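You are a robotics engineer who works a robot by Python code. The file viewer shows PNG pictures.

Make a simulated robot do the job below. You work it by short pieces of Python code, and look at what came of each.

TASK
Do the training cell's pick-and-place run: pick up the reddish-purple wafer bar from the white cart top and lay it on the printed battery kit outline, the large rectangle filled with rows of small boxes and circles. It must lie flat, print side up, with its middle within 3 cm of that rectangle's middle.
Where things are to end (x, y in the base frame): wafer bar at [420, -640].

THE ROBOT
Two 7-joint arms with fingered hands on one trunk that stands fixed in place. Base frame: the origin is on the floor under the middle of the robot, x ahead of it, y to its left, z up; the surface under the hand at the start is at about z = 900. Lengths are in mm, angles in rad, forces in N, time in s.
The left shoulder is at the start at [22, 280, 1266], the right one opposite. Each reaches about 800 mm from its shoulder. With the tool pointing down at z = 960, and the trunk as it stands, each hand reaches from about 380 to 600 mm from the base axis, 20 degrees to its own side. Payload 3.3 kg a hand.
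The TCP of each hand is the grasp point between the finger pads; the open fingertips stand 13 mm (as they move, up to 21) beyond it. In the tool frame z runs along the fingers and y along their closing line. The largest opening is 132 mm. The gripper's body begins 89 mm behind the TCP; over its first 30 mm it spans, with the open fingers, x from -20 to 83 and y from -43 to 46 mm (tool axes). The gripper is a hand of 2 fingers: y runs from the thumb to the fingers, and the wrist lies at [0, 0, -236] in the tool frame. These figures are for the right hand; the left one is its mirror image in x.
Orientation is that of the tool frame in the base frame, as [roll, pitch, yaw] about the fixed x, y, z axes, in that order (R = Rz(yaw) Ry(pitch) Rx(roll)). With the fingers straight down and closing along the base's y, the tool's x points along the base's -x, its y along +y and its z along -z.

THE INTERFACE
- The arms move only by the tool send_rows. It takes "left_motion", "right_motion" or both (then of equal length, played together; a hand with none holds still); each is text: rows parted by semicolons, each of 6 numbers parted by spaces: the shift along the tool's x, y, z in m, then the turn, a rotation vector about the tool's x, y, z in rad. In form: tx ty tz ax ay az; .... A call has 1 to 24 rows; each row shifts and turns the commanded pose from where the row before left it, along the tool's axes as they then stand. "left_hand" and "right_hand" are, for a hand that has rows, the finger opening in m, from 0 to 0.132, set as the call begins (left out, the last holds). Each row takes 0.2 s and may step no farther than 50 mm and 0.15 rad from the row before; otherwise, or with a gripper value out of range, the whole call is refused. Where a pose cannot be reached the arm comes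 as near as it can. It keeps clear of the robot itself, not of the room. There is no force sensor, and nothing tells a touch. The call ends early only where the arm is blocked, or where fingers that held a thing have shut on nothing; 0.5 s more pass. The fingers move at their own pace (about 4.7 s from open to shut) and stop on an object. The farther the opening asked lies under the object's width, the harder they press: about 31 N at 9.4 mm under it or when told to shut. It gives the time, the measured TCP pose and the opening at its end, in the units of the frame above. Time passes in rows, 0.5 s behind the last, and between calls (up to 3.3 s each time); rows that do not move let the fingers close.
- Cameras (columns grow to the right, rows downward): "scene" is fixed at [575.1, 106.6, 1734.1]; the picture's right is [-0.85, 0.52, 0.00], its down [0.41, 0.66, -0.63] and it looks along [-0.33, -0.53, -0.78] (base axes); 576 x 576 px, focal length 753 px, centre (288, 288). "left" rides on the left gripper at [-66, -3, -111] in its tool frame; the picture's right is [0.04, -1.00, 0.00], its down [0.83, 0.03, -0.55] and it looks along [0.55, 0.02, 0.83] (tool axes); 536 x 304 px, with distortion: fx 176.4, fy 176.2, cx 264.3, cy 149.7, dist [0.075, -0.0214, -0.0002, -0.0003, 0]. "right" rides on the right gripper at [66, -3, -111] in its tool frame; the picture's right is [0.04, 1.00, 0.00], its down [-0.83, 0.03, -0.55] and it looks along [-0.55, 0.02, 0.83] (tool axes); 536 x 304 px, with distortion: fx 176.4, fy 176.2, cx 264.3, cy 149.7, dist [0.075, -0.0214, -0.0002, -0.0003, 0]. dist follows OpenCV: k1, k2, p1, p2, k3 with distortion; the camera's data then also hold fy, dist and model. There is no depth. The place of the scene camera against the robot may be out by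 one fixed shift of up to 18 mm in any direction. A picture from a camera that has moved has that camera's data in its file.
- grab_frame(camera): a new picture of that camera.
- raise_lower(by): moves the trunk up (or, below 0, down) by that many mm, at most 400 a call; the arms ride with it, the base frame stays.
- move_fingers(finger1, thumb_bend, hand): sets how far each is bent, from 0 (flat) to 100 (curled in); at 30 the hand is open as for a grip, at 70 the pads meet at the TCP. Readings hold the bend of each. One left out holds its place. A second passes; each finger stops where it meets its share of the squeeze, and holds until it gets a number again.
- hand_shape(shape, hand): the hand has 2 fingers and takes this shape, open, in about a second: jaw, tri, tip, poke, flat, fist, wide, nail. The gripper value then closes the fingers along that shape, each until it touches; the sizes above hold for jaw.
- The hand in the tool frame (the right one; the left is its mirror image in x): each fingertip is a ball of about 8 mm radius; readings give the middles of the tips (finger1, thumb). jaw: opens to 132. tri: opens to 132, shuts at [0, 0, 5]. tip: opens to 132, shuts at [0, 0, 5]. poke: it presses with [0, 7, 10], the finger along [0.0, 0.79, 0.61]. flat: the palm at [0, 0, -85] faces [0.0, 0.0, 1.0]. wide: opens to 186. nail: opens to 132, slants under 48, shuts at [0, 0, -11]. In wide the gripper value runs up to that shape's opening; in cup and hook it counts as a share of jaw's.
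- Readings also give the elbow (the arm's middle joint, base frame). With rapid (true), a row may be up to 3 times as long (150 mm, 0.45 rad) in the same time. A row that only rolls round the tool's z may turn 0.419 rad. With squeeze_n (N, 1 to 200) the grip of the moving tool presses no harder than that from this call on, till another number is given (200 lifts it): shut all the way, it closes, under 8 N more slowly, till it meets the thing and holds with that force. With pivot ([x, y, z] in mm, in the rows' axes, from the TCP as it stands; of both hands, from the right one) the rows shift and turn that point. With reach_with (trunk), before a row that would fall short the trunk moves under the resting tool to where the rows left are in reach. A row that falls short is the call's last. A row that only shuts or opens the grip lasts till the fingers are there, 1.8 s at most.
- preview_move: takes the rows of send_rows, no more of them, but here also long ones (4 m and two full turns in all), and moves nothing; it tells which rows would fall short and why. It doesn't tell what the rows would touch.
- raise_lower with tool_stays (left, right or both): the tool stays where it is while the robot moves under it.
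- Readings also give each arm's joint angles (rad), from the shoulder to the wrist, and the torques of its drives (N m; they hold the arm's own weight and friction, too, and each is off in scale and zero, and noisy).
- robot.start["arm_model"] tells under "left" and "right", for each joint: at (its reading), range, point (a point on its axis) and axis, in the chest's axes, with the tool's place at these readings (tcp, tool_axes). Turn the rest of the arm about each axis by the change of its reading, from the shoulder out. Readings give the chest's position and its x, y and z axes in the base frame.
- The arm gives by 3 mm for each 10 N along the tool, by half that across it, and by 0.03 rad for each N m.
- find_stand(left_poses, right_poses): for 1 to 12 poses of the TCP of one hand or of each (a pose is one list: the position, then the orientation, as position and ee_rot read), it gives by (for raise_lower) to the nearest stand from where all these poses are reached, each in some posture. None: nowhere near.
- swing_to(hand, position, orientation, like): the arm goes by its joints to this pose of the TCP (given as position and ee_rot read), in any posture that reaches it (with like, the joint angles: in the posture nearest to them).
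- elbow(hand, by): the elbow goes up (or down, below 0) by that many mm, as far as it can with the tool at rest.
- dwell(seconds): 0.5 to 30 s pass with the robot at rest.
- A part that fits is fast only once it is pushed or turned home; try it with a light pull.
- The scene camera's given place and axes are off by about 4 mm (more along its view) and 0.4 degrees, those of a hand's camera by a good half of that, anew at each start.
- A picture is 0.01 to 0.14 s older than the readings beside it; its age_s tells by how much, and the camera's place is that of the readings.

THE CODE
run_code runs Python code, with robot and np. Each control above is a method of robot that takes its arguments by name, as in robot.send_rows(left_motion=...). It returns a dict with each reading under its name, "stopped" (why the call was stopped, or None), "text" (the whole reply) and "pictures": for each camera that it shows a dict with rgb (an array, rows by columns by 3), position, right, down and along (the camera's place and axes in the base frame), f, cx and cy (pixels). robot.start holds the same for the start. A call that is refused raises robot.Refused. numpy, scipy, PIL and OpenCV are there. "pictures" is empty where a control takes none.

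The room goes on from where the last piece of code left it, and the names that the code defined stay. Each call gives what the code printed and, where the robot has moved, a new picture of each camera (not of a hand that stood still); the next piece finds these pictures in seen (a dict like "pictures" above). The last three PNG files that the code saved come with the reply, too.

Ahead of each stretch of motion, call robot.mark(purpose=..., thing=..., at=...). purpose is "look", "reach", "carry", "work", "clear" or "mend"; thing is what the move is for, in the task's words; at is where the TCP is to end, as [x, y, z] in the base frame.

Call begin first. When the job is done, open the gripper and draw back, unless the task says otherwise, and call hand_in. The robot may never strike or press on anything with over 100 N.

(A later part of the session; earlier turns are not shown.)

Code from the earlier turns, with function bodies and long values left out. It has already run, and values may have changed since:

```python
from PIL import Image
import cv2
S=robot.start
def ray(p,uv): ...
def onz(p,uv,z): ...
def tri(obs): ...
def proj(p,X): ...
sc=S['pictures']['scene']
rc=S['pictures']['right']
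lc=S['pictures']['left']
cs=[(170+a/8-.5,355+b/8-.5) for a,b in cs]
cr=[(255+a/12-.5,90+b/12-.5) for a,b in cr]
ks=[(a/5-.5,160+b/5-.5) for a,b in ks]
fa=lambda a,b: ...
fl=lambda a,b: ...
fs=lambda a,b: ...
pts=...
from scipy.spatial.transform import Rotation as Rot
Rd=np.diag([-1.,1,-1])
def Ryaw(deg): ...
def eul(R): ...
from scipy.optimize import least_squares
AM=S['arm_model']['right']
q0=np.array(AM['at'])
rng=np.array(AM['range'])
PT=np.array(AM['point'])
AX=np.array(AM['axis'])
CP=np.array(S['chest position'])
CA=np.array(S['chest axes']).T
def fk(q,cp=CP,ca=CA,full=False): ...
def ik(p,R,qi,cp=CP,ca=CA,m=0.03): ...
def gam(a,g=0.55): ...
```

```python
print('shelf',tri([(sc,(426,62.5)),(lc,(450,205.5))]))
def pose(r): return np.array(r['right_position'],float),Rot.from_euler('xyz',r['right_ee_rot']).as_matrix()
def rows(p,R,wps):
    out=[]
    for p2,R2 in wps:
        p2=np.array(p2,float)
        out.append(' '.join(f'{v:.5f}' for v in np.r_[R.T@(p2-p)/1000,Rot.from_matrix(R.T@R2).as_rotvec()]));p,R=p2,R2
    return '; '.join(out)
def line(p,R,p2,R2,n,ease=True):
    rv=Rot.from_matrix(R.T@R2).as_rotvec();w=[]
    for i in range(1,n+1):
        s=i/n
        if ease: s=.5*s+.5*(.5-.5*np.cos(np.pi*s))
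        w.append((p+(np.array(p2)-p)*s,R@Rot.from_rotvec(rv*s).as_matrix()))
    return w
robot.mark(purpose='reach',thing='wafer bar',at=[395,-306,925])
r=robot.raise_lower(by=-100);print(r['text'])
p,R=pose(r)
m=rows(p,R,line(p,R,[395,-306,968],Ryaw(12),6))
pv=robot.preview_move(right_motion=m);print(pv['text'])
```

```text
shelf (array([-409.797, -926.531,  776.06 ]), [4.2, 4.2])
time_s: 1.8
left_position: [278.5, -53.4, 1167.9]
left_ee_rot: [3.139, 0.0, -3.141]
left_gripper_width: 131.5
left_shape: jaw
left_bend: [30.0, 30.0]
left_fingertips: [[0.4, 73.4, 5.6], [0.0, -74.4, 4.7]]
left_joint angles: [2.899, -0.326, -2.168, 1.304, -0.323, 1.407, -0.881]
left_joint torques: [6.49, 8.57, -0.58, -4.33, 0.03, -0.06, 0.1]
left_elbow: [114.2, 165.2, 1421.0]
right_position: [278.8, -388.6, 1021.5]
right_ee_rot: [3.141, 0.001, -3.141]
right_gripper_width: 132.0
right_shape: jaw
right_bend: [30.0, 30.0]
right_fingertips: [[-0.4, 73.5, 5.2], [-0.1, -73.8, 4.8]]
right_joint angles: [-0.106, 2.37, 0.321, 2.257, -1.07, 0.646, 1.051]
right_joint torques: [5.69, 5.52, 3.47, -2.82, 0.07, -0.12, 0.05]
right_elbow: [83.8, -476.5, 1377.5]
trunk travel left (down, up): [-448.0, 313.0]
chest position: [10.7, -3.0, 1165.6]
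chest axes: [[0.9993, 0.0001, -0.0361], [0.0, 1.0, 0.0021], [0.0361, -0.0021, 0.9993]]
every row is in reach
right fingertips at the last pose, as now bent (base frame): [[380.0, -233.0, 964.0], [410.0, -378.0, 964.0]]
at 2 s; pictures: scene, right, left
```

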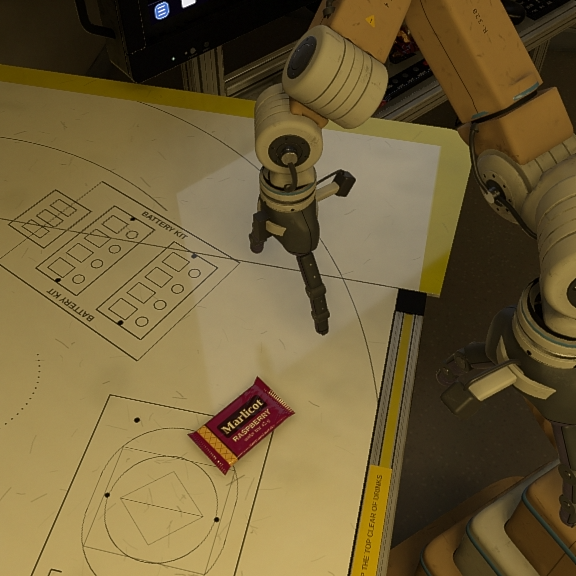

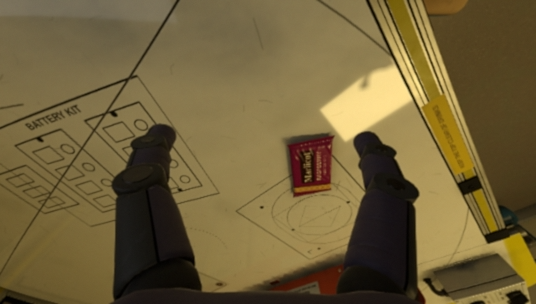

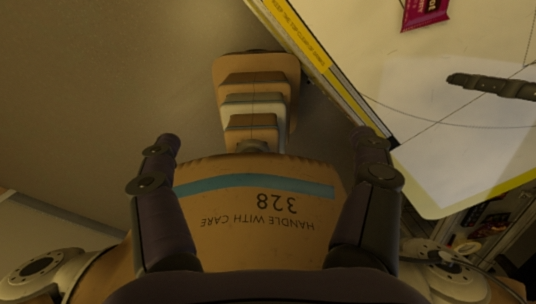

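```python
rc1=seen['right']
r=robot.send_rows(right_motion=m,right_hand=0.088);print(r['text'])
cmd=(np.array([395.,-306,968]),Ryaw(12))
```

```text
time_s: 3.4
left_position: [279.0, -52.5, 1165.8]
left_ee_rot: [3.139, 0.0, -3.141]
left_gripper_width: 131.5
left_shape: jaw
left_bend: [30.0, 30.0]
left_fingertips: [[0.4, 73.4, 5.6], [0.0, -74.4, 4.7]]
left_joint angles: [2.901, -0.328, -2.164, 1.306, -0.325, 1.405, -0.88]
left_joint torques: [6.92, 8.52, -0.39, -4.61, 0.07, 0.07, 0.15]
left_elbow: [114.2, 162.3, 1421.4]
right_position: [397.4, -307.7, 965.0]
right_ee_rot: [3.141, -0.01, -2.931]
right_gripper_width: 87.7
right_shape: jaw
right_bend: [43.0, 44.0]
right_fingertips: [[-0.7, 51.9, 6.4], [-0.1, -52.2, 5.2]]
right_joint angles: [-0.801, 2.555, 0.833, 1.824, -1.157, 0.51, 0.906]
right_joint torques: [12.15, 1.95, 4.22, -1.99, -0.01, -0.04, 0.09]
right_elbow: [229.6, -424.9, 1326.3]
right joints allow a turn about the tool's z of: [2.094, -3.84]
trunk travel left (down, up): [-448.0, 313.0]
chest position: [11.3, -2.8, 1165.6]
chest axes: [[0.9993, 0.0, -0.0373], [0.0001, 1.0, 0.0015], [0.0373, -0.0015, 0.9993]]
at 3 s; pictures: scene, right
```

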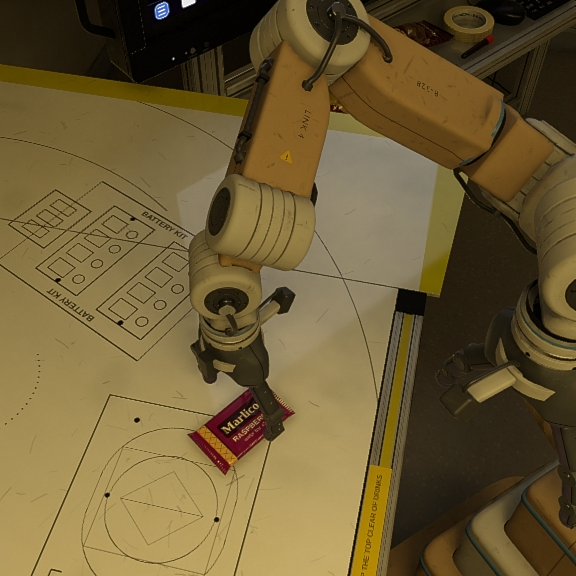

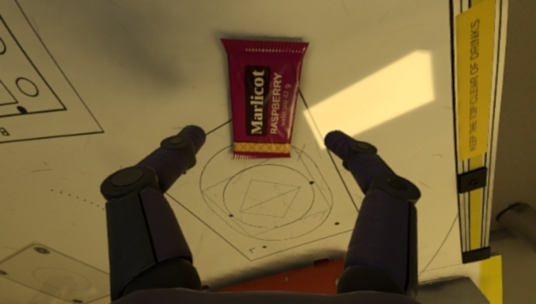

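```python
g=robot.grab_frame(camera='right');print(g['text'])
rc2=g['pictures']['right'];print({a:b for a,b in rc2.items() if a!='rgb'});print({a:b for a,b in seen['right'].items() if a!='rgb'})
Image.fromarray(rc2['rgb']).crop((195,25,335,170)).resize((1120,1160),Image.BICUBIC).save('a.png')
Image.fromarray(rc1['rgb']).crop((225,120,375,265)).resize((1200,1160),Image.BICUBIC).save('b.png')
Image.fromarray(rc2['rgb']).crop((0,60,380,270)).resize((1520,840),Image.BICUBIC).save('c.png')
```

```text
taken
{'position': array([ 333.1, -322.8, 1076.8]), 'right': array([-0.248,  0.969,  0.   ]), 'down': array([0.812, 0.208, 0.545]), 'along': array([ 0.528,  0.136, -0.838]), 'f': 176.4, 'cx': 264.3, 'cy': 149.7, 'fy': 176.2, 'dist': array([ 0.075, -0.021, -0.   , -0.   ,  0.   ]), 'model': 'radial', 'age_s': 0.034}
{'position': array([ 333.1, -322.8, 1076.8]), 'right': array([-0.248,  0.969,  0.   ]), 'down': array([0.812, 0.208, 0.545]), 'along': array([ 0.528,  0.136, -0.838]), 'f': 176.4, 'cx': 264.3, 'cy': 149.7, 'fy': 176.2, 'dist': array([ 0.075, -0.021, -0.   , -0.   ,  0.   ]), 'model': 'radial', 'age_s': 0.034}
at 3 s; pictures: a.png, b.png, c.png
```

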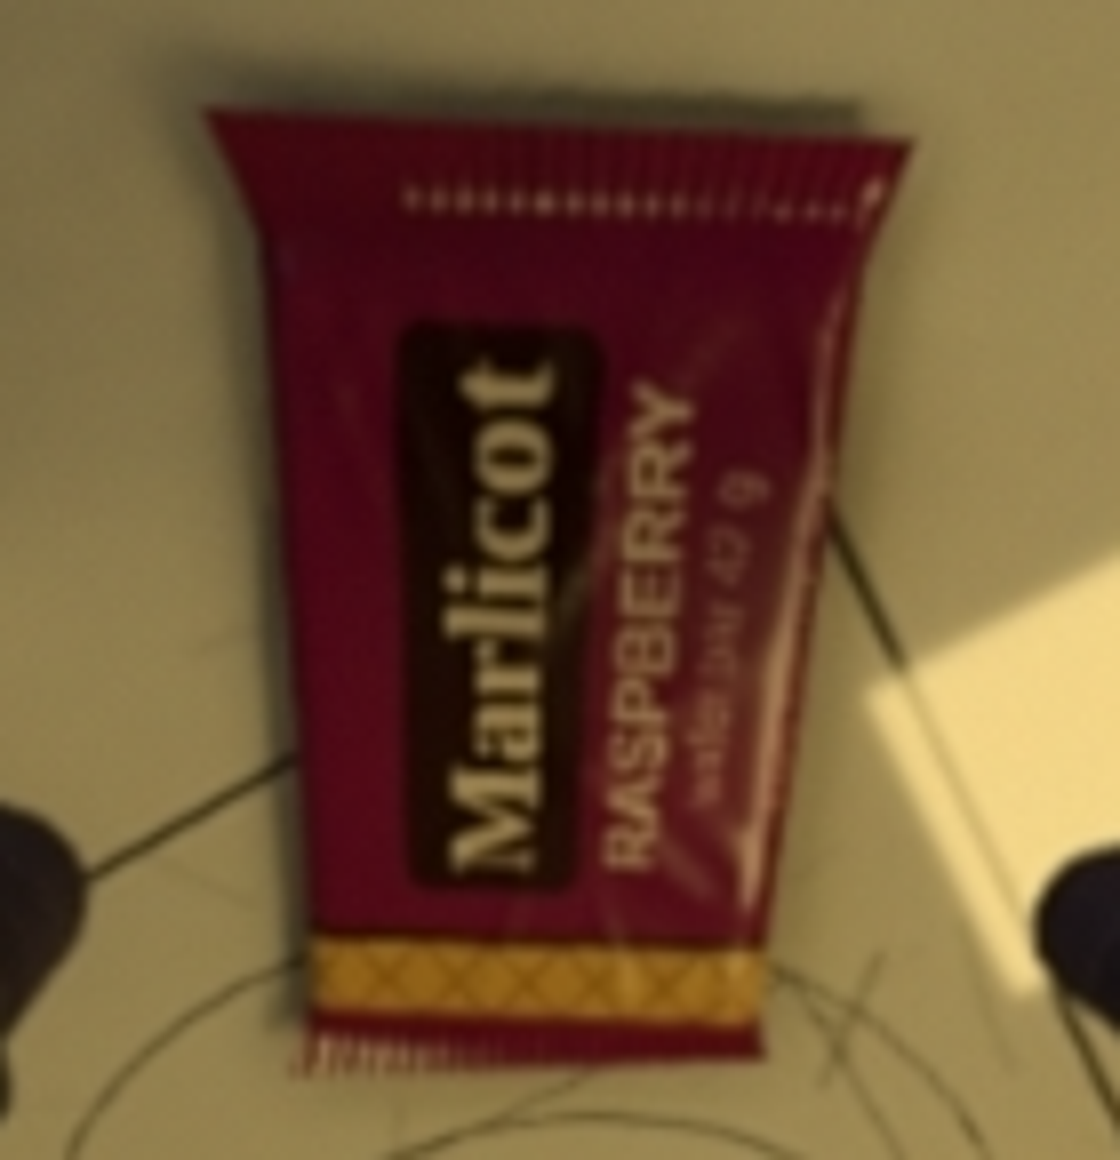

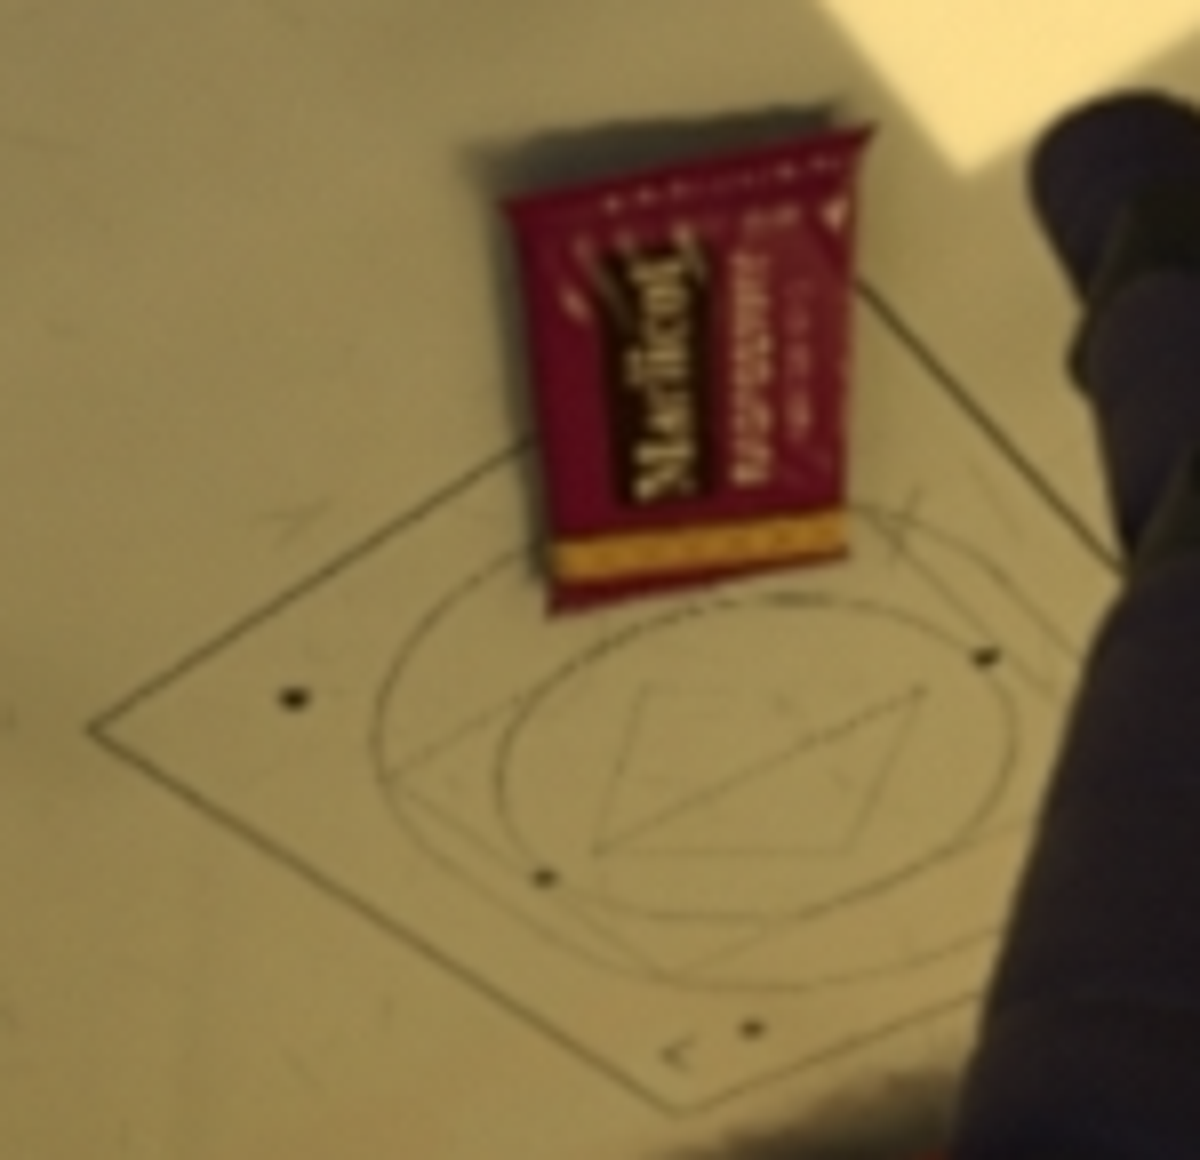

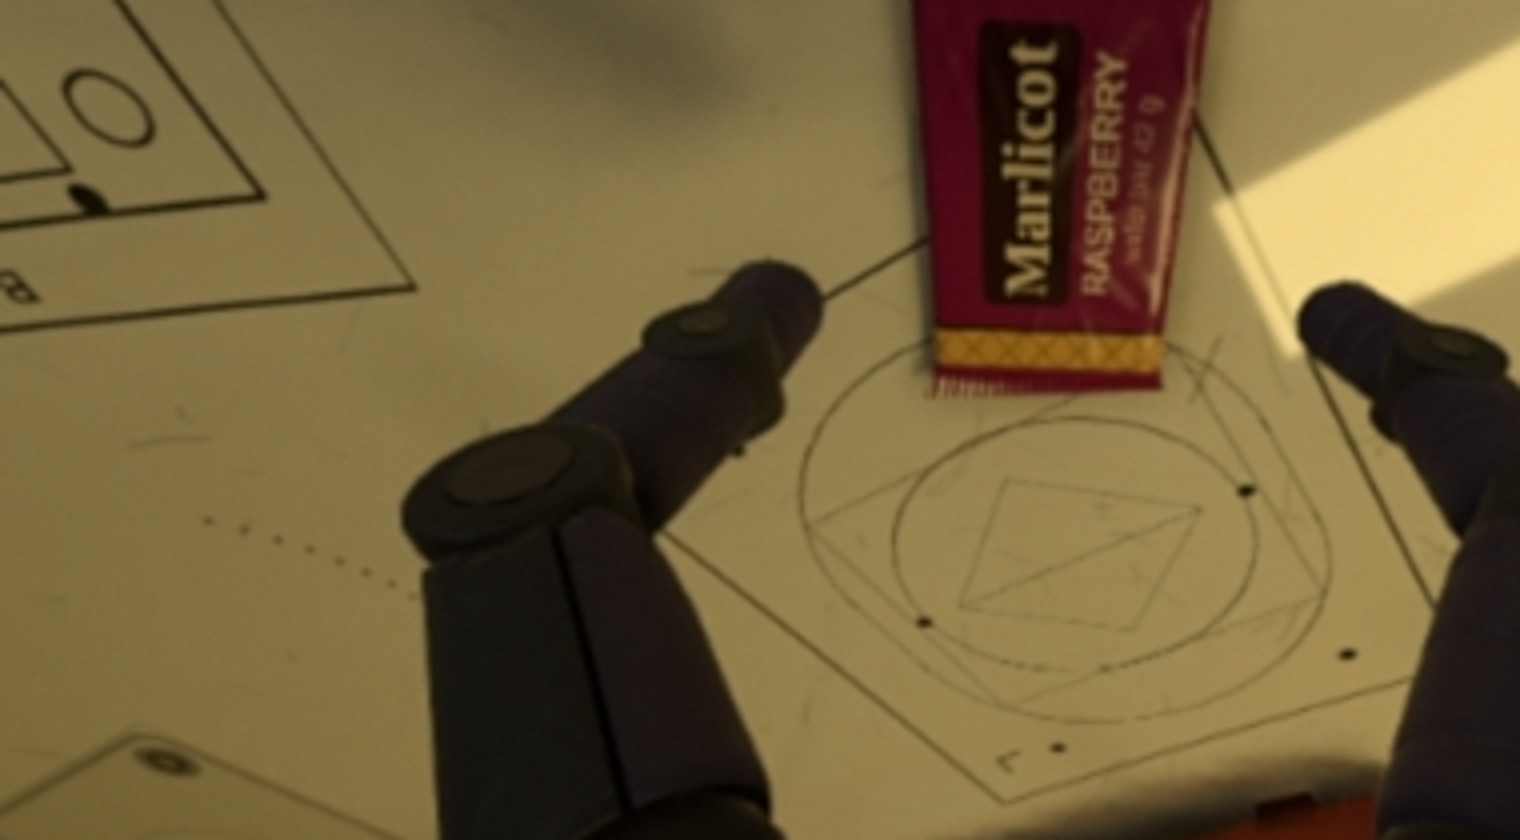

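```python
A2=lambda a,b:(195+a/8-.5,25+b/8-.5)
B1=lambda a,b:(225+a/8-.5,120+b/8-.5)
C2=lambda a,b:(a/4-.5,60+b/4-.5)
C0=lambda a,b:(230+a/8-.5,130+b/8-.5)
SA=lambda a,b:(170+a/8-.5,355+b/8-.5)
obs={
'c0':[(rc,cr[0]),(rc1,B1(500,203)),(rc2,A2(202,108)),(sc,cs[0]),(lc,fl(411,153))],
'c1':[(rc,cr[1]),(rc1,B1(878,124)),(rc2,A2(916,140)),(sc,cs[1]),(lc,fl(150,236))],
'c2':[(rc,cr[2]),(rc1,B1(849,557)),(rc2,A2(767,1058)),(sc,cs[2])],
'c3':[(rc,cr[3]),(rc1,B1(546,618)),(rc2,A2(290,1079)),(sc,cs[3])],
'top_o':[(rc1,B1(665,295)),(rc2,A2(512,454)),(sc,SA(686,413))],
'top_M':[(rc1,B1(666,482)),(rc2,A2(492,842)),(sc,SA(455,590))],
't_d1':[(rc,C0(811,307)),(rc1,B1(985,657)),(rc2,C2(1246,490)),(sc,(216.3,519.5))],
't_d2':[(rc,C0(462,514)),(rc1,B1(544,878)),(rc2,C2(924,622)),(sc,(107,494.7))],
't_d3':[(rc,C0(638,659)),(rc1,B1(751,1029)),(rc2,C2(1058,747))],
't_d4':[(rc,C0(258,347)),(rc1,B1(294,698)),(sc,(136.5,420))],
't_k':[(rc,fa(1192,660)),(rc2,C2(415,288)),(sc,fs(686,1004))],
't_k2':[(rc,fa(1110,621)),(rc2,C2(265,196)),(sc,fs(703,898))],
't_k1':pts['k1'],'t_in1':pts['in1'],'t_dot':pts['dot'],
't_k3':[(rc,fa(50,380)),(sc,fs(512,106))]}
for k,o in obs.items():
    h=[x for x in o if x[0] is not sc and x[0] is not lc]
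    if len(h)>1: print(k,*tri(h))
def adj(p,x):
    M=np.stack([p['right'],p['down'],p['along']],1);M2=M@Rot.from_rotvec(x[3:]).as_matrix()
    q=dict(p);q.update(position=p['position']+M@x[:3],right=M2[:,0],down=M2[:,1],along=M2[:,2]);return q
keys=list(obs)
def res(x):
    out=[]
    for i,k in enumerate(keys):
        X=x[19+3*i:22+3*i]
        if k.startswith('t_'): out.append([(X[2]-x[18])/0.1])
        for p_,uv in obs[k]:
            j=0 if p_ is sc else (6 if p_ is lc else 12)
            out.append((proj(adj(p_,x[j:j+6]),X)[0]-uv)/0.5)
    out.append(x[:18]/np.array([10,10,10,.007,.007,.007]+[2,2,2,.004,.004,.004]*2))
    return np.concatenate(out)
x0=np.r_[np.zeros(18),902,np.concatenate([tri(obs[k])[0] for k in keys])]
f=least_squares(res,x0,x_scale='jac');BA=f.x
print(BA[:19],np.sqrt(np.mean(f.fun**2)),np.sqrt(np.linalg.inv(f.jac.T@f.jac)[18,18]))
P={k:BA[19+3*i:22+3*i] for i,k in enumerate(keys)}
for k in P:print(k,P[k])
C=np.array([P[f'c{i}'] for i in range(4)]);d=C[2]+C[3]-C[0]-C[1]
print(C.mean(0),np.degrees(np.arctan2(d[1],d[0])),'kit',(P['t_k']+P['t_k3'])/2)
rc2a=adj(rc2,BA[12:18])
for uv in [(265,300),(310,900),(850,320),(772,900)]: print(Ryaw(12).T@(onz(rc2a,A2(*uv),912)-C.mean(0)))
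```

```text
c0 [ 344.759 -352.849  919.605] [0.7, 0.9, 0.8]
c1 [ 331.082 -286.896  911.319] [1.3, 1.0, 0.3]
c2 [ 444.514 -261.599  903.586] [0.4, 0.4, 0.3]
c3 [ 458.012 -329.436  913.268] [0.6, 0.9, 0.8]
top_o [ 367.857 -318.398  912.658] [0.7, 0.7]
top_M [ 413.353 -310.484  915.076] [0.4, 0.4]
t_d1 [ 481.417 -218.567  898.153] [0.5, 0.4, 0.7]
t_d2 [ 571.359 -314.457  902.476] [0.5, 0.7, 0.5]
t_d3 [ 646.184 -242.321  900.089] [0.4, 0.4, 0.7]
t_d4 [ 505.343 -384.693  898.003] [0.3, 0.3]
t_k [ 461.708 -463.929  904.472] [0.1, 0.1]
t_k2 [ 444.931 -493.382  903.061] [0.6, 0.6]
[ -6.818  -0.002   4.435  -0.004   0.004   0.01    0.242  -1.178  -1.944
   0.004   0.003   0.001   1.237   0.576   1.328   0.003  -0.002   0.002
 901.491] 0.46716002780187377 2.0325534359331523
c0 [ 345.509 -352.267  917.177]
c1 [ 331.324 -285.703  909.902]
c2 [ 443.504 -261.775  904.236]
c3 [ 458.268 -328.97   912.179]
top_o [ 368.52  -317.701  911.808]
top_M [ 414.175 -309.582  913.466]
t_d1 [ 477.437 -220.994  901.49 ]
t_d2 [ 570.485 -314.212  901.493]
t_d3 [ 641.104 -244.024  901.489]
t_d4 [ 500.266 -384.488  901.489]
t_k [ 462.933 -464.497  901.494]
t_k2 [ 444.741 -492.827  901.489]
t_k1 [ 265.224 -539.734  901.496]
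t_in1 [ 297.125 -548.64   901.49 ]
t_dot [ 315.481 -586.465  901.49 ]
t_k3 [ 365.61  -805.54   901.491]
[ 394.651 -307.179  910.873] 11.8567996430796 kit [ 414.272 -635.018  901.492]
[ 41.403 -30.688  -1.127]
[-28.944 -30.461  -1.127]
[41.934 29.922 -1.127]
[-26.573  30.436  -1.127]
at 3 s; pictures: none, as the robot has not moved
```

```python
robot.mark(purpose='reach',thing='wafer bar',at=[395,-307,915])
p,R=pose(r)
m=rows(p,R,line(p,R,[394.7,-307.3,915.5],Ryaw(12),5))
r=robot.send_rows(right_motion=m,right_hand=0.078,squeeze_n=10);print(r['text'])
rc3=r['pictures']['right']
Image.fromarray(gam(rc3['rgb'],.7)).crop((140,30,400,230)).resize((1300,1000),Image.BICUBIC).save('a.png')
Image.fromarray(gam(r['pictures']['scene']['rgb'],.7)).crop((170,355,320,495)).resize((1200,1120),Image.BICUBIC).save('b.png')
```

```text
time_s: 4.9
left_position: [278.5, -52.3, 1166.0]
left_ee_rot: [3.139, 0.0, -3.141]
left_gripper_width: 131.5
left_shape: jaw
left_bend: [30.0, 30.0]
left_fingertips: [[0.4, 73.4, 5.6], [0.0, -74.4, 4.7]]
left_joint angles: [2.897, -0.332, -2.168, 1.3, -0.325, 1.407, -0.881]
left_joint torques: [6.29, 8.49, -0.8, -4.97, 0.16, 0.09, 0.07]
left_elbow: [117.8, 162.5, 1417.5]
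right_position: [395.4, -305.5, 923.3]
right_ee_rot: [-3.13, 0.011, -2.932]
right_gripper_width: 77.4
right_shape: jaw
right_bend: [47.0, 47.0]
right_fingertips: [[0.3, 46.8, 5.3], [-0.3, -47.4, 3.8]]
right_joint angles: [-0.89, 2.541, 0.81, 1.874, -1.08, 0.377, 0.958]
right_joint torques: [7.6, 1.84, 2.35, -1.16, 0.34, -0.48, -0.01]
right_elbow: [238.5, -427.7, 1300.7]
right joints allow a turn about the tool's z of: [2.094, -3.84]
trunk travel left (down, up): [-448.0, 313.0]
chest position: [9.4, -1.3, 1166.3]
chest axes: [[0.9994, 0.0, -0.0359], [0.0, 1.0, 0.0008], [0.0359, -0.0008, 0.9994]]
Traceback (most recent call last):
  File "code10", line 6, in <module>
    rc3=r['pictures']['right']
        ~~~~~~~~~~~~~^^^^^^^^^
KeyError: 'right'
at 5 s; pictures: scene, right
```

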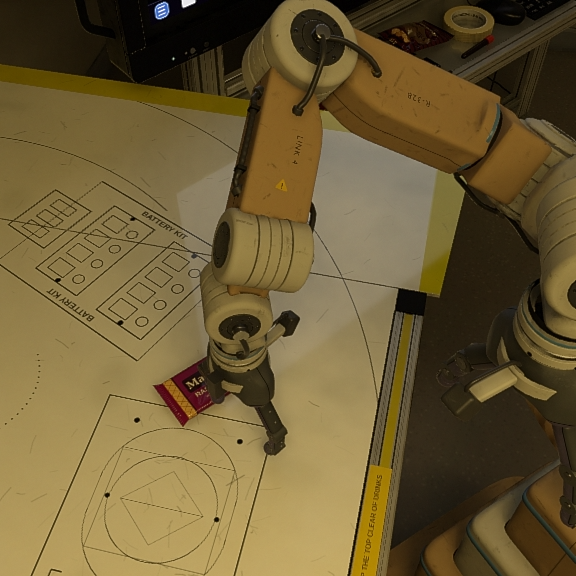

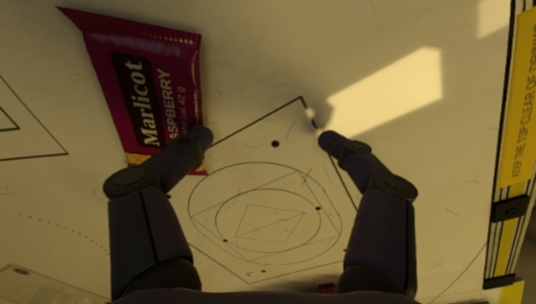

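```python
print(r['stopped'])
rc3=seen['right'];sc3=seen['scene']
Image.fromarray(gam(rc3['rgb'],.7)).crop((40,0,240,190)).resize((1200,1140),Image.BICUBIC).save('a.png')
Image.fromarray(gam(sc3['rgb'],.7)).crop((140,325,290,465)).resize((1200,1120),Image.BICUBIC).save('b.png')
a=adj(rc3,BA[12:18]);s=adj(sc3,BA[:6])
C3=np.array([onz(a,(56,6),917),onz(a,(201.5,34),910),onz(s,(183,425),904.5),onz(s,(153,385.5),912)])
d=C3[2]+C3[3]-C3[0]-C3[1]
print(C3,C3-C,C3.mean(0),np.degrees(np.arctan2(d[1],d[0])))
```

```text
None
[[ 348.285 -422.425  917.   ]
 [ 341.929 -354.559  910.   ]
 [ 455.16  -346.121  904.5  ]
 [ 462.947 -412.003  912.   ]] [[  2.776 -70.157  -0.177]
 [ 10.604 -68.856   0.098]
 [ 11.655 -84.346   0.264]
 [  4.68  -83.033  -0.179]] [ 402.08  -383.777  910.875] 4.730774323339428
at 5 s; pictures: a.png, b.png
```

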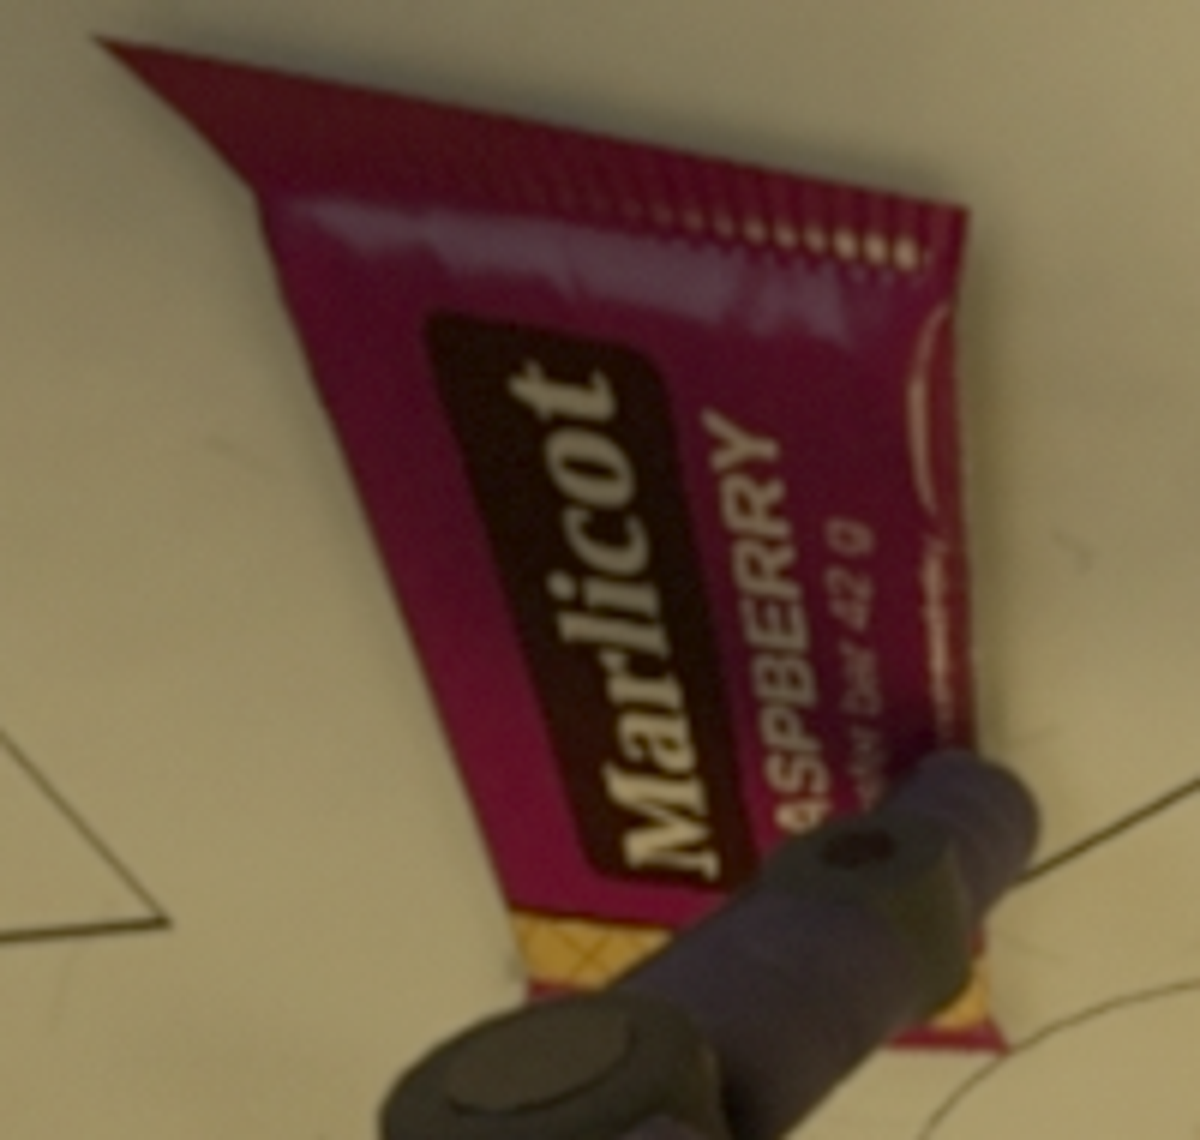

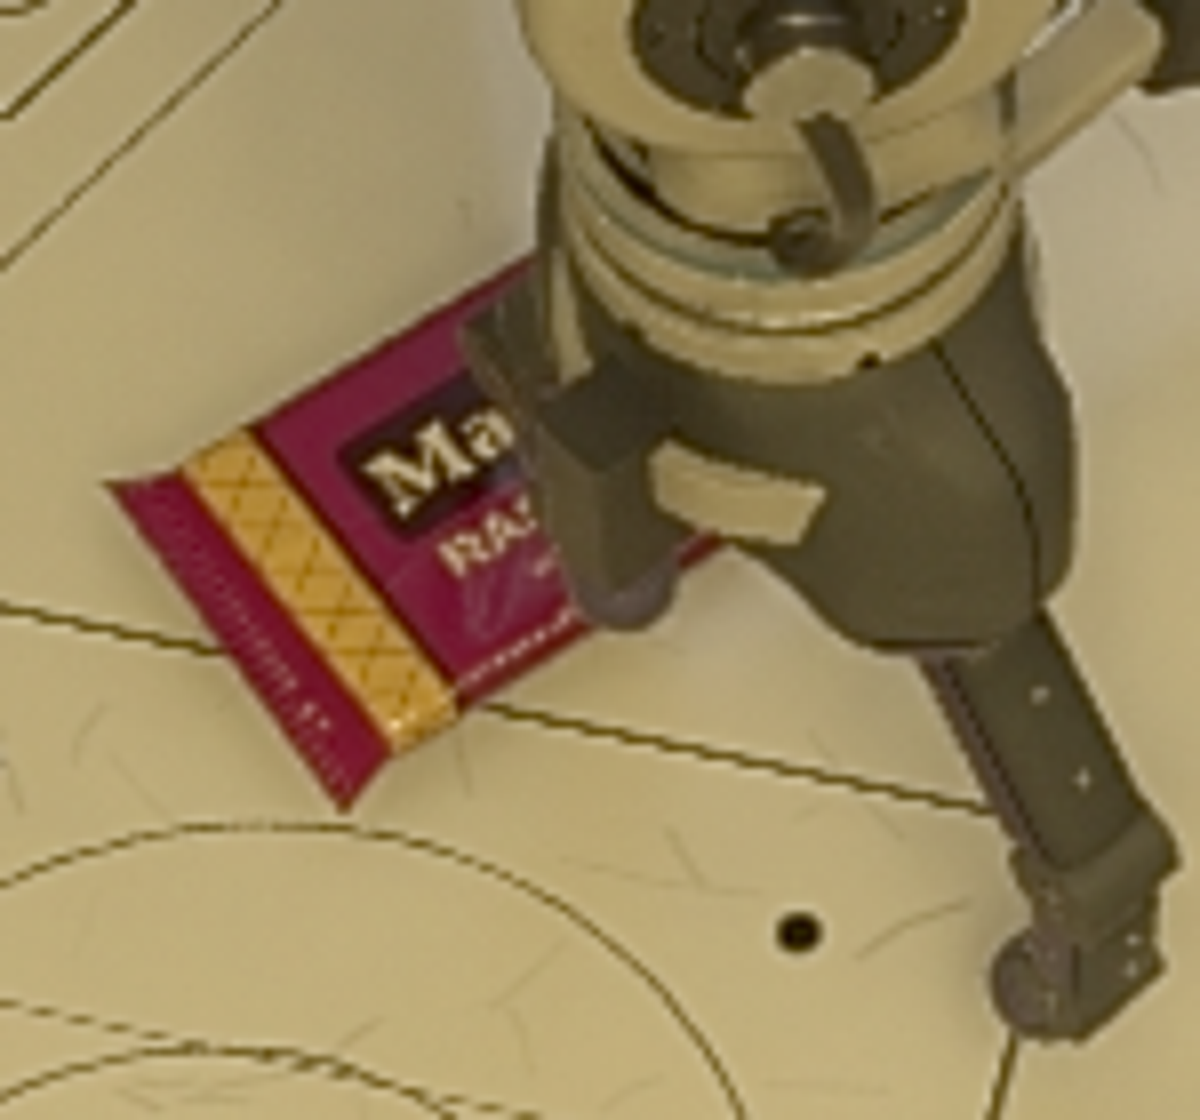

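```python
robot.mark(purpose='mend',thing='wafer bar',at=[402,-384,945])
p,R=np.array([394.7,-307.3,915.5]),Ryaw(12)
w=[([394.7,-307.3,929],Ryaw(12)),([395,-311,943],Ryaw(11.6)),([397,-331,950],Ryaw(9.8)),([399.5,-358,950],Ryaw(7.2)),([401.4,-377,948],Ryaw(5.4)),([402,-383.8,944],Ryaw(4.7))]
m=rows(p,R,w)
pv=robot.preview_move(right_motion=m);print(pv['text'])
if 'every row' in pv['text']:
    r=robot.send_rows(right_motion=m,right_hand=0.088);print(r['stopped'],r['text'])
```

```text
every row is in reach
right fingertips at the last pose, as now bent (base frame): [[396.0, -335.0, 943.0], [403.0, -429.0, 944.0]]
None time_s: 7.3
left_position: [279.1, -52.4, 1165.7]
left_ee_rot: [3.139, 0.0, -3.141]
left_gripper_width: 131.5
left_shape: jaw
left_bend: [30.0, 30.0]
left_fingertips: [[0.4, 73.4, 5.6], [0.0, -74.4, 4.7]]
left_joint angles: [2.899, -0.326, -2.166, 1.311, -0.325, 1.401, -0.881]
left_joint torques: [6.52, 8.79, -0.59, -4.76, 0.09, 0.04, 0.13]
left_elbow: [116.8, 165.1, 1423.0]
right_position: [399.7, -381.9, 948.9]
right_ee_rot: [-3.141, 0.009, -3.061]
right_gripper_width: 88.1
right_shape: jaw
right_bend: [44.0, 43.0]
right_fingertips: [[-0.2, 51.5, 5.1], [-0.1, -53.7, 5.2]]
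right_joint angles: [-0.787, 2.4, 0.716, 1.765, -1.173, 0.452, 0.801]
right_joint torques: [11.17, 3.33, 4.28, -1.78, 0.03, -0.05, 0.03]
right_elbow: [206.5, -463.2, 1304.6]
right joints allow a turn about the tool's z of: [2.269, -3.84]
trunk travel left (down, up): [-448.0, 313.0]
chest position: [11.0, -2.5, 1167.1]
chest axes: [[0.9993, 0.0001, -0.0368], [0.0, 1.0, 0.0021], [0.0368, -0.0021, 0.9993]]
at 7 s; pictures: scene, right
```

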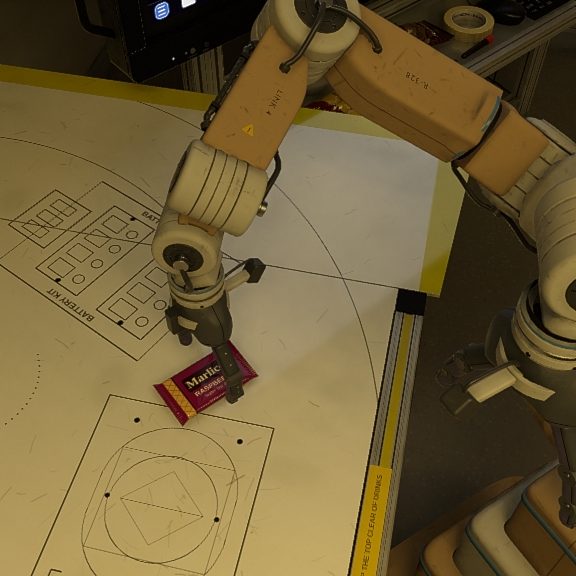

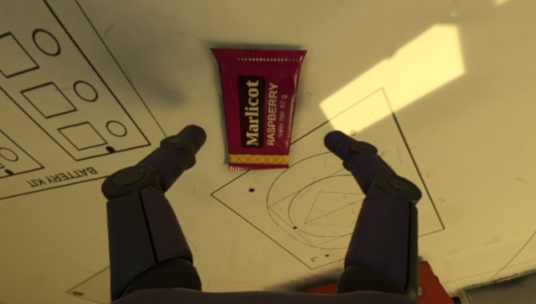

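```python
def barmask(rgb):
    a=rgb.astype(float)
    mk=((a[...,0]>1.9*a[...,1]+4)&(a[...,0]>35)).astype(np.uint8)
    n,l,st,ce=cv2.connectedComponentsWithStats(mk);i=1+np.argmax(st[1:,4]);return st[i],ce[i]
rc4=robot.grab_frame(camera='right')['pictures']['right']
print(barmask(seen['right']['rgb']),barmask(rc4['rgb']),rc4['position'],seen['right']['position'])
Image.fromarray(gam(rc4['rgb'],.7)).crop((195,35,335,180)).resize((1120,1160),Image.BICUBIC).save('a.png')
a=adj(rc4,BA[12:18])
C4=np.array([onz(a,(209,47.5),917),onz(a,(307,50),910),onz(a,(288.5,167.5),904.5),onz(a,(226,171.5),912)])
d=C4[2]+C4[3]-C4[0]-C4[1]
print(C4,C4.mean(0),np.degrees(np.arctan2(d[1],d[0])))
print(proj(a,P['t_k']),proj(a,P['t_k2']),proj(a,P['t_d4']),proj(a,P['t_d2']))
```

```text
(array([ 211,   49,   95,  106, 5342], dtype=int32), array([258.377,  93.5  ])) (array([ 211,   49,   95,  106, 5325], dtype=int32), array([258.457,  93.403])) [ 332.6 -389.6 1059.5] [ 332.6 -389.6 1059.5]
[[ 349.124 -424.444  917.   ]
 [ 342.787 -356.06   910.   ]
 [ 457.202 -345.88   904.5  ]
 [ 464.85  -414.378  912.   ]] [ 403.491 -385.19   910.875] 5.0277406430919935
[[181.373 159.954]] [[149.608 143.304]] [[251.412 189.405]] [[294.598 226.804]]
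at 7 s; pictures: a.png
```

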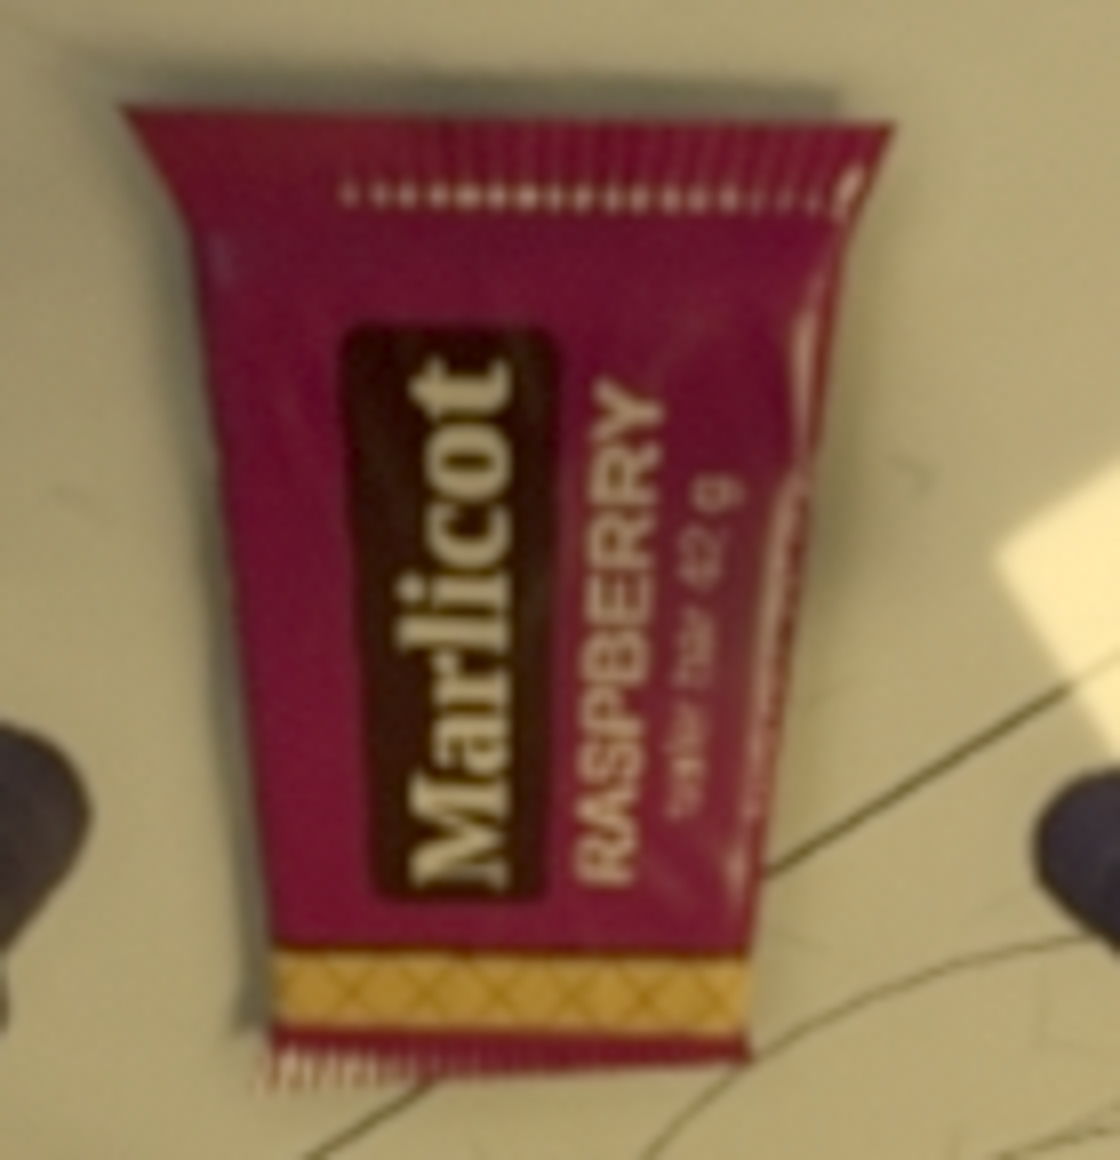

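```python
robot.mark(purpose='reach',thing='wafer bar',at=[403,-385,915])
p,R=pose(r);p=np.array([399.6,-382,948])
m=rows(p,R,line(p,R,[403,-384.6,915.5],Ryaw(5),4))
pv=robot.preview_move(right_motion=m);print(pv['text'])
r=robot.send_rows(right_motion=m,right_hand=0.080)
def brief(r): print(r['stopped'],*[f'{k}: {r[k]}' for k in r if k.startswith('right') or k=='time_s'],sep='\n')
brief(r)
```

```text
every row is in reach
right fingertips at the last pose, as now bent (base frame): [[399.0, -334.0, 911.0], [408.0, -437.0, 910.0]]
None
time_s: 8.6
right_position: [404.2, -385.3, 915.7]
right_ee_rot: [3.139, 0.004, -3.053]
right_gripper_width: 79.4
right_shape: jaw
right_bend: [46.0, 46.0]
right_fingertips: [[-0.1, 48.5, 4.8], [0.6, -48.2, 5.8]]
right_joint angles: [-0.869, 2.396, 0.695, 1.744, -1.107, 0.398, 0.792]
right_joint torques: [11.21, 4.02, 4.13, -1.8, 0.07, -0.1, 0.0]
right_elbow: [220.0, -464.9, 1291.5]
right joints allow a turn about the tool's z of: [2.269, -3.84]
at 9 s; pictures: scene, right
```

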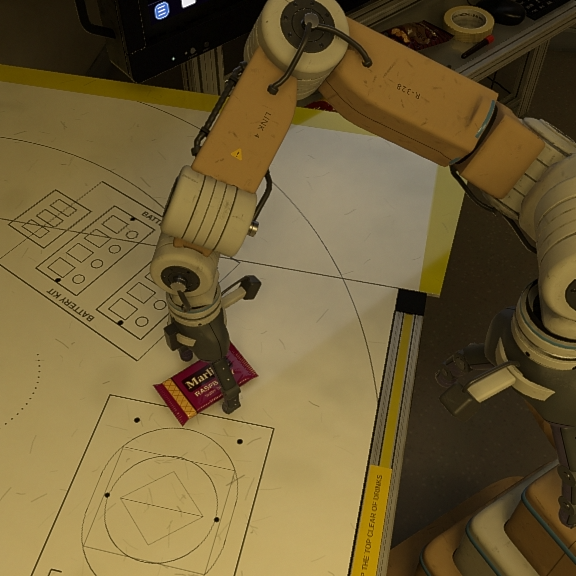

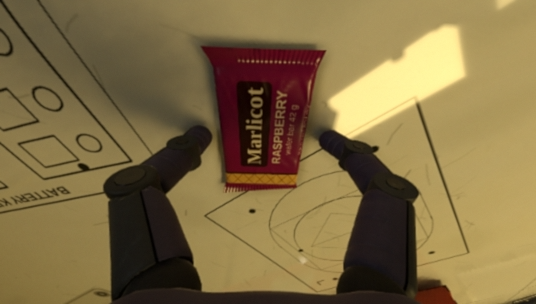

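```python
rc5=seen['right']
robot.mark(purpose='reach',thing='wafer bar',at=[403,-385,914])
r=robot.send_rows(right_motion='0.0008 0 0.0018 0 0 0; 0 0 0 0 0 0; 0 0 0 0 0 0; 0 0 0 0 0 0',right_hand=0.0,squeeze_n=10)
brief(r)
```

```text
None
time_s: 9.8
right_position: [402.7, -386.2, 913.7]
right_ee_rot: [3.138, 0.005, -3.053]
right_gripper_width: 59.7
right_shape: jaw
right_bend: [52.0, 52.0]
right_fingertips: [[-0.2, 37.8, 5.4], [1.4, -39.1, 5.0]]
right_joint angles: [-0.871, 2.393, 0.695, 1.751, -1.105, 0.393, 0.794]
right_joint torques: [11.13, 3.42, 4.47, -1.73, 0.02, -0.1, 0.06]
right_elbow: [216.8, -466.1, 1289.1]
right joints allow a turn about the tool's z of: [2.269, -3.84]
at 10 s; pictures: scene, right
```

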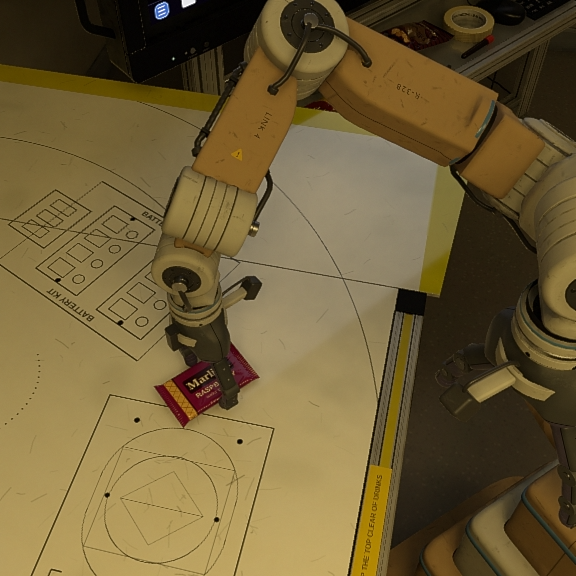

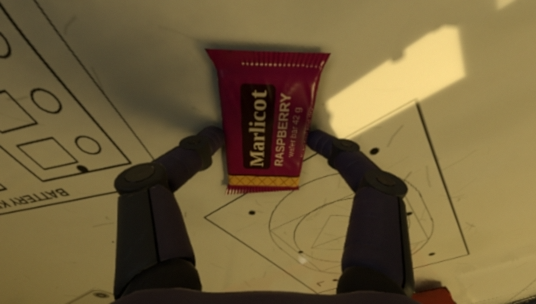

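```python
rc6=seen['right'];ref=barmask(rc6['rgb']);print(ref)
p,R=np.array([402.6,-385.6,913.7]),Ryaw(5)
T=np.array([417.,-638,914])
lift=[([402.6,-385.6,920],Ryaw(5)),([402.6,-386,932],Ryaw(5)),([403,-390,946],Ryaw(5.2))]
carry=line(np.array(lift[-1][0]),lift[-1][1],T+[0,0,14],Ryaw(21.5),10)
for i,(q,_) in enumerate(carry): q[2]+=20*np.sin(np.pi*(i+1)/10)
pv=robot.preview_move(right_motion=rows(p,R,lift+carry+[(T,Ryaw(21.5))]));print(pv['text'])
if 'every row' in pv['text']:
    robot.mark(purpose='carry',thing='wafer bar',at=[417,-638,914])
    r=robot.send_rows(right_motion=rows(p,R,lift));brief(r)
    now=barmask(robot.grab_frame(camera='right')['pictures']['right']['rgb']);print(now)
    if r['stopped'] is None and r['right_gripper_width']>54 and np.linalg.norm(now[1]-ref[1])<6 and abs(now[0][4]/ref[0][4]-1)<.15:
        r=robot.send_rows(right_motion=rows(np.array(lift[-1][0]),lift[-1][1],carry));brief(r)
```

```text
(array([ 206,   49,  123,  128, 7983], dtype=int32), array([267.184, 101.732]))
every row is in reach
right fingertips at the last pose, as now bent (base frame): [[403.0, -602.0, 909.0], [431.0, -674.0, 909.0]]
None
time_s: 10.8
right_position: [404.1, -390.5, 946.3]
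right_ee_rot: [3.138, 0.005, -3.053]
right_gripper_width: 58.4
right_shape: jaw
right_bend: [53.0, 52.0]
right_fingertips: [[0.0, 36.3, 5.1], [0.2, -38.0, 5.2]]
right_joint angles: [-0.789, 2.403, 0.686, 1.726, -1.159, 0.468, 0.757]
right_joint torques: [10.8, 4.29, 4.44, -2.09, -0.03, 0.06, 0.02]
right_elbow: [213.3, -463.5, 1304.7]
right joints allow a turn about the tool's z of: [2.269, -3.84]
(array([ 206,   49,  123,  128, 7967], dtype=int32), array([266.384, 102.01 ]))
None
time_s: 14.0
right_position: [418.6, -637.6, 927.3]
right_ee_rot: [-3.139, -0.002, -2.77]
right_gripper_width: 58.4
right_shape: jaw
right_bend: [53.0, 52.0]
right_fingertips: [[0.0, 36.3, 5.1], [0.2, -38.0, 5.2]]
right_joint angles: [-1.082, 2.426, 0.089, 0.709, -0.86, 1.059, -0.225]
right_joint torques: [12.62, 4.14, 1.17, -3.93, -0.04, -0.12, 0.03]
right_elbow: [238.0, -467.0, 1239.7]
right joints allow a turn about the tool's z of: [3.316, -4.189]
at 14 s; pictures: scene, right
```

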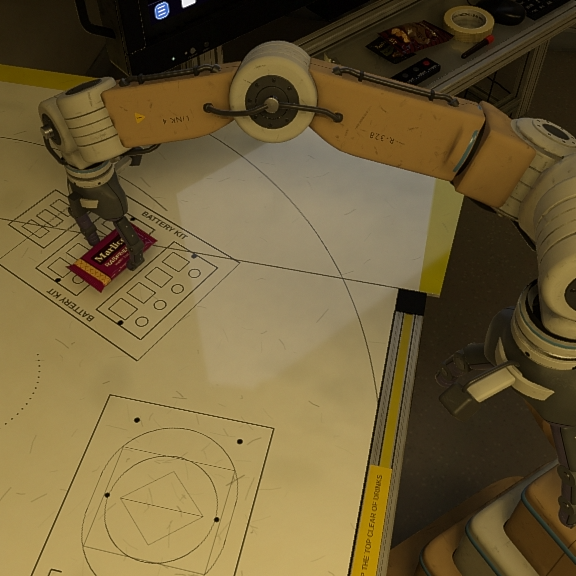

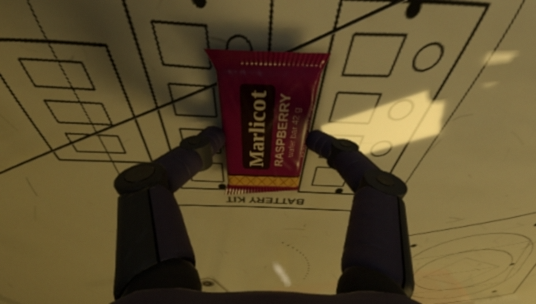

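```python
print(barmask(seen['right']['rgb']))
s=adj(sc,BA[:6]);KK=np.array([onz(s,a,901.5) for a in ks]);print('kit middle',KK.mean(0))
a=adj(seen['right'],BA[12:18]);print(onz(a,(490,3.5),901.5),P['t_in1'],onz(a,(413,10),901.5),P['t_dot'])
robot.mark(purpose='carry',thing='wafer bar',at=[417,-638,913])
p,R=pose(r)
r=robot.send_rows(right_motion=rows(p,R,[([417.6,-637.8,920],R),([417,-638,915],R),([417,-638,912.6],R)]));brief(r)
```

```text
(array([ 205,   49,  125,  128, 7529], dtype=int32), array([266.493, 100.464]))
kit middle [ 414.413 -635.099  901.5  ]
[ 296.291 -547.73   901.5  ] [ 297.125 -548.64   901.49 ] [ 315.652 -585.599  901.5  ] [ 315.481 -586.465  901.49 ]
None
time_s: 14.9
right_position: [415.4, -637.7, 914.1]
right_ee_rot: [-3.14, 0.0, -2.77]
right_gripper_width: 58.4
right_shape: jaw
right_bend: [53.0, 52.0]
right_fingertips: [[0.0, 36.3, 5.1], [0.2, -38.0, 5.2]]
right_joint angles: [-1.068, 2.405, 0.084, 0.773, -0.798, 1.016, -0.166]
right_joint torques: [10.9, 4.08, 1.16, -3.34, 0.02, 0.07, 0.05]
right_elbow: [235.0, -476.3, 1238.5]
right joints allow a turn about the tool's z of: [3.316, -4.189]
at 15 s; pictures: scene, right
```

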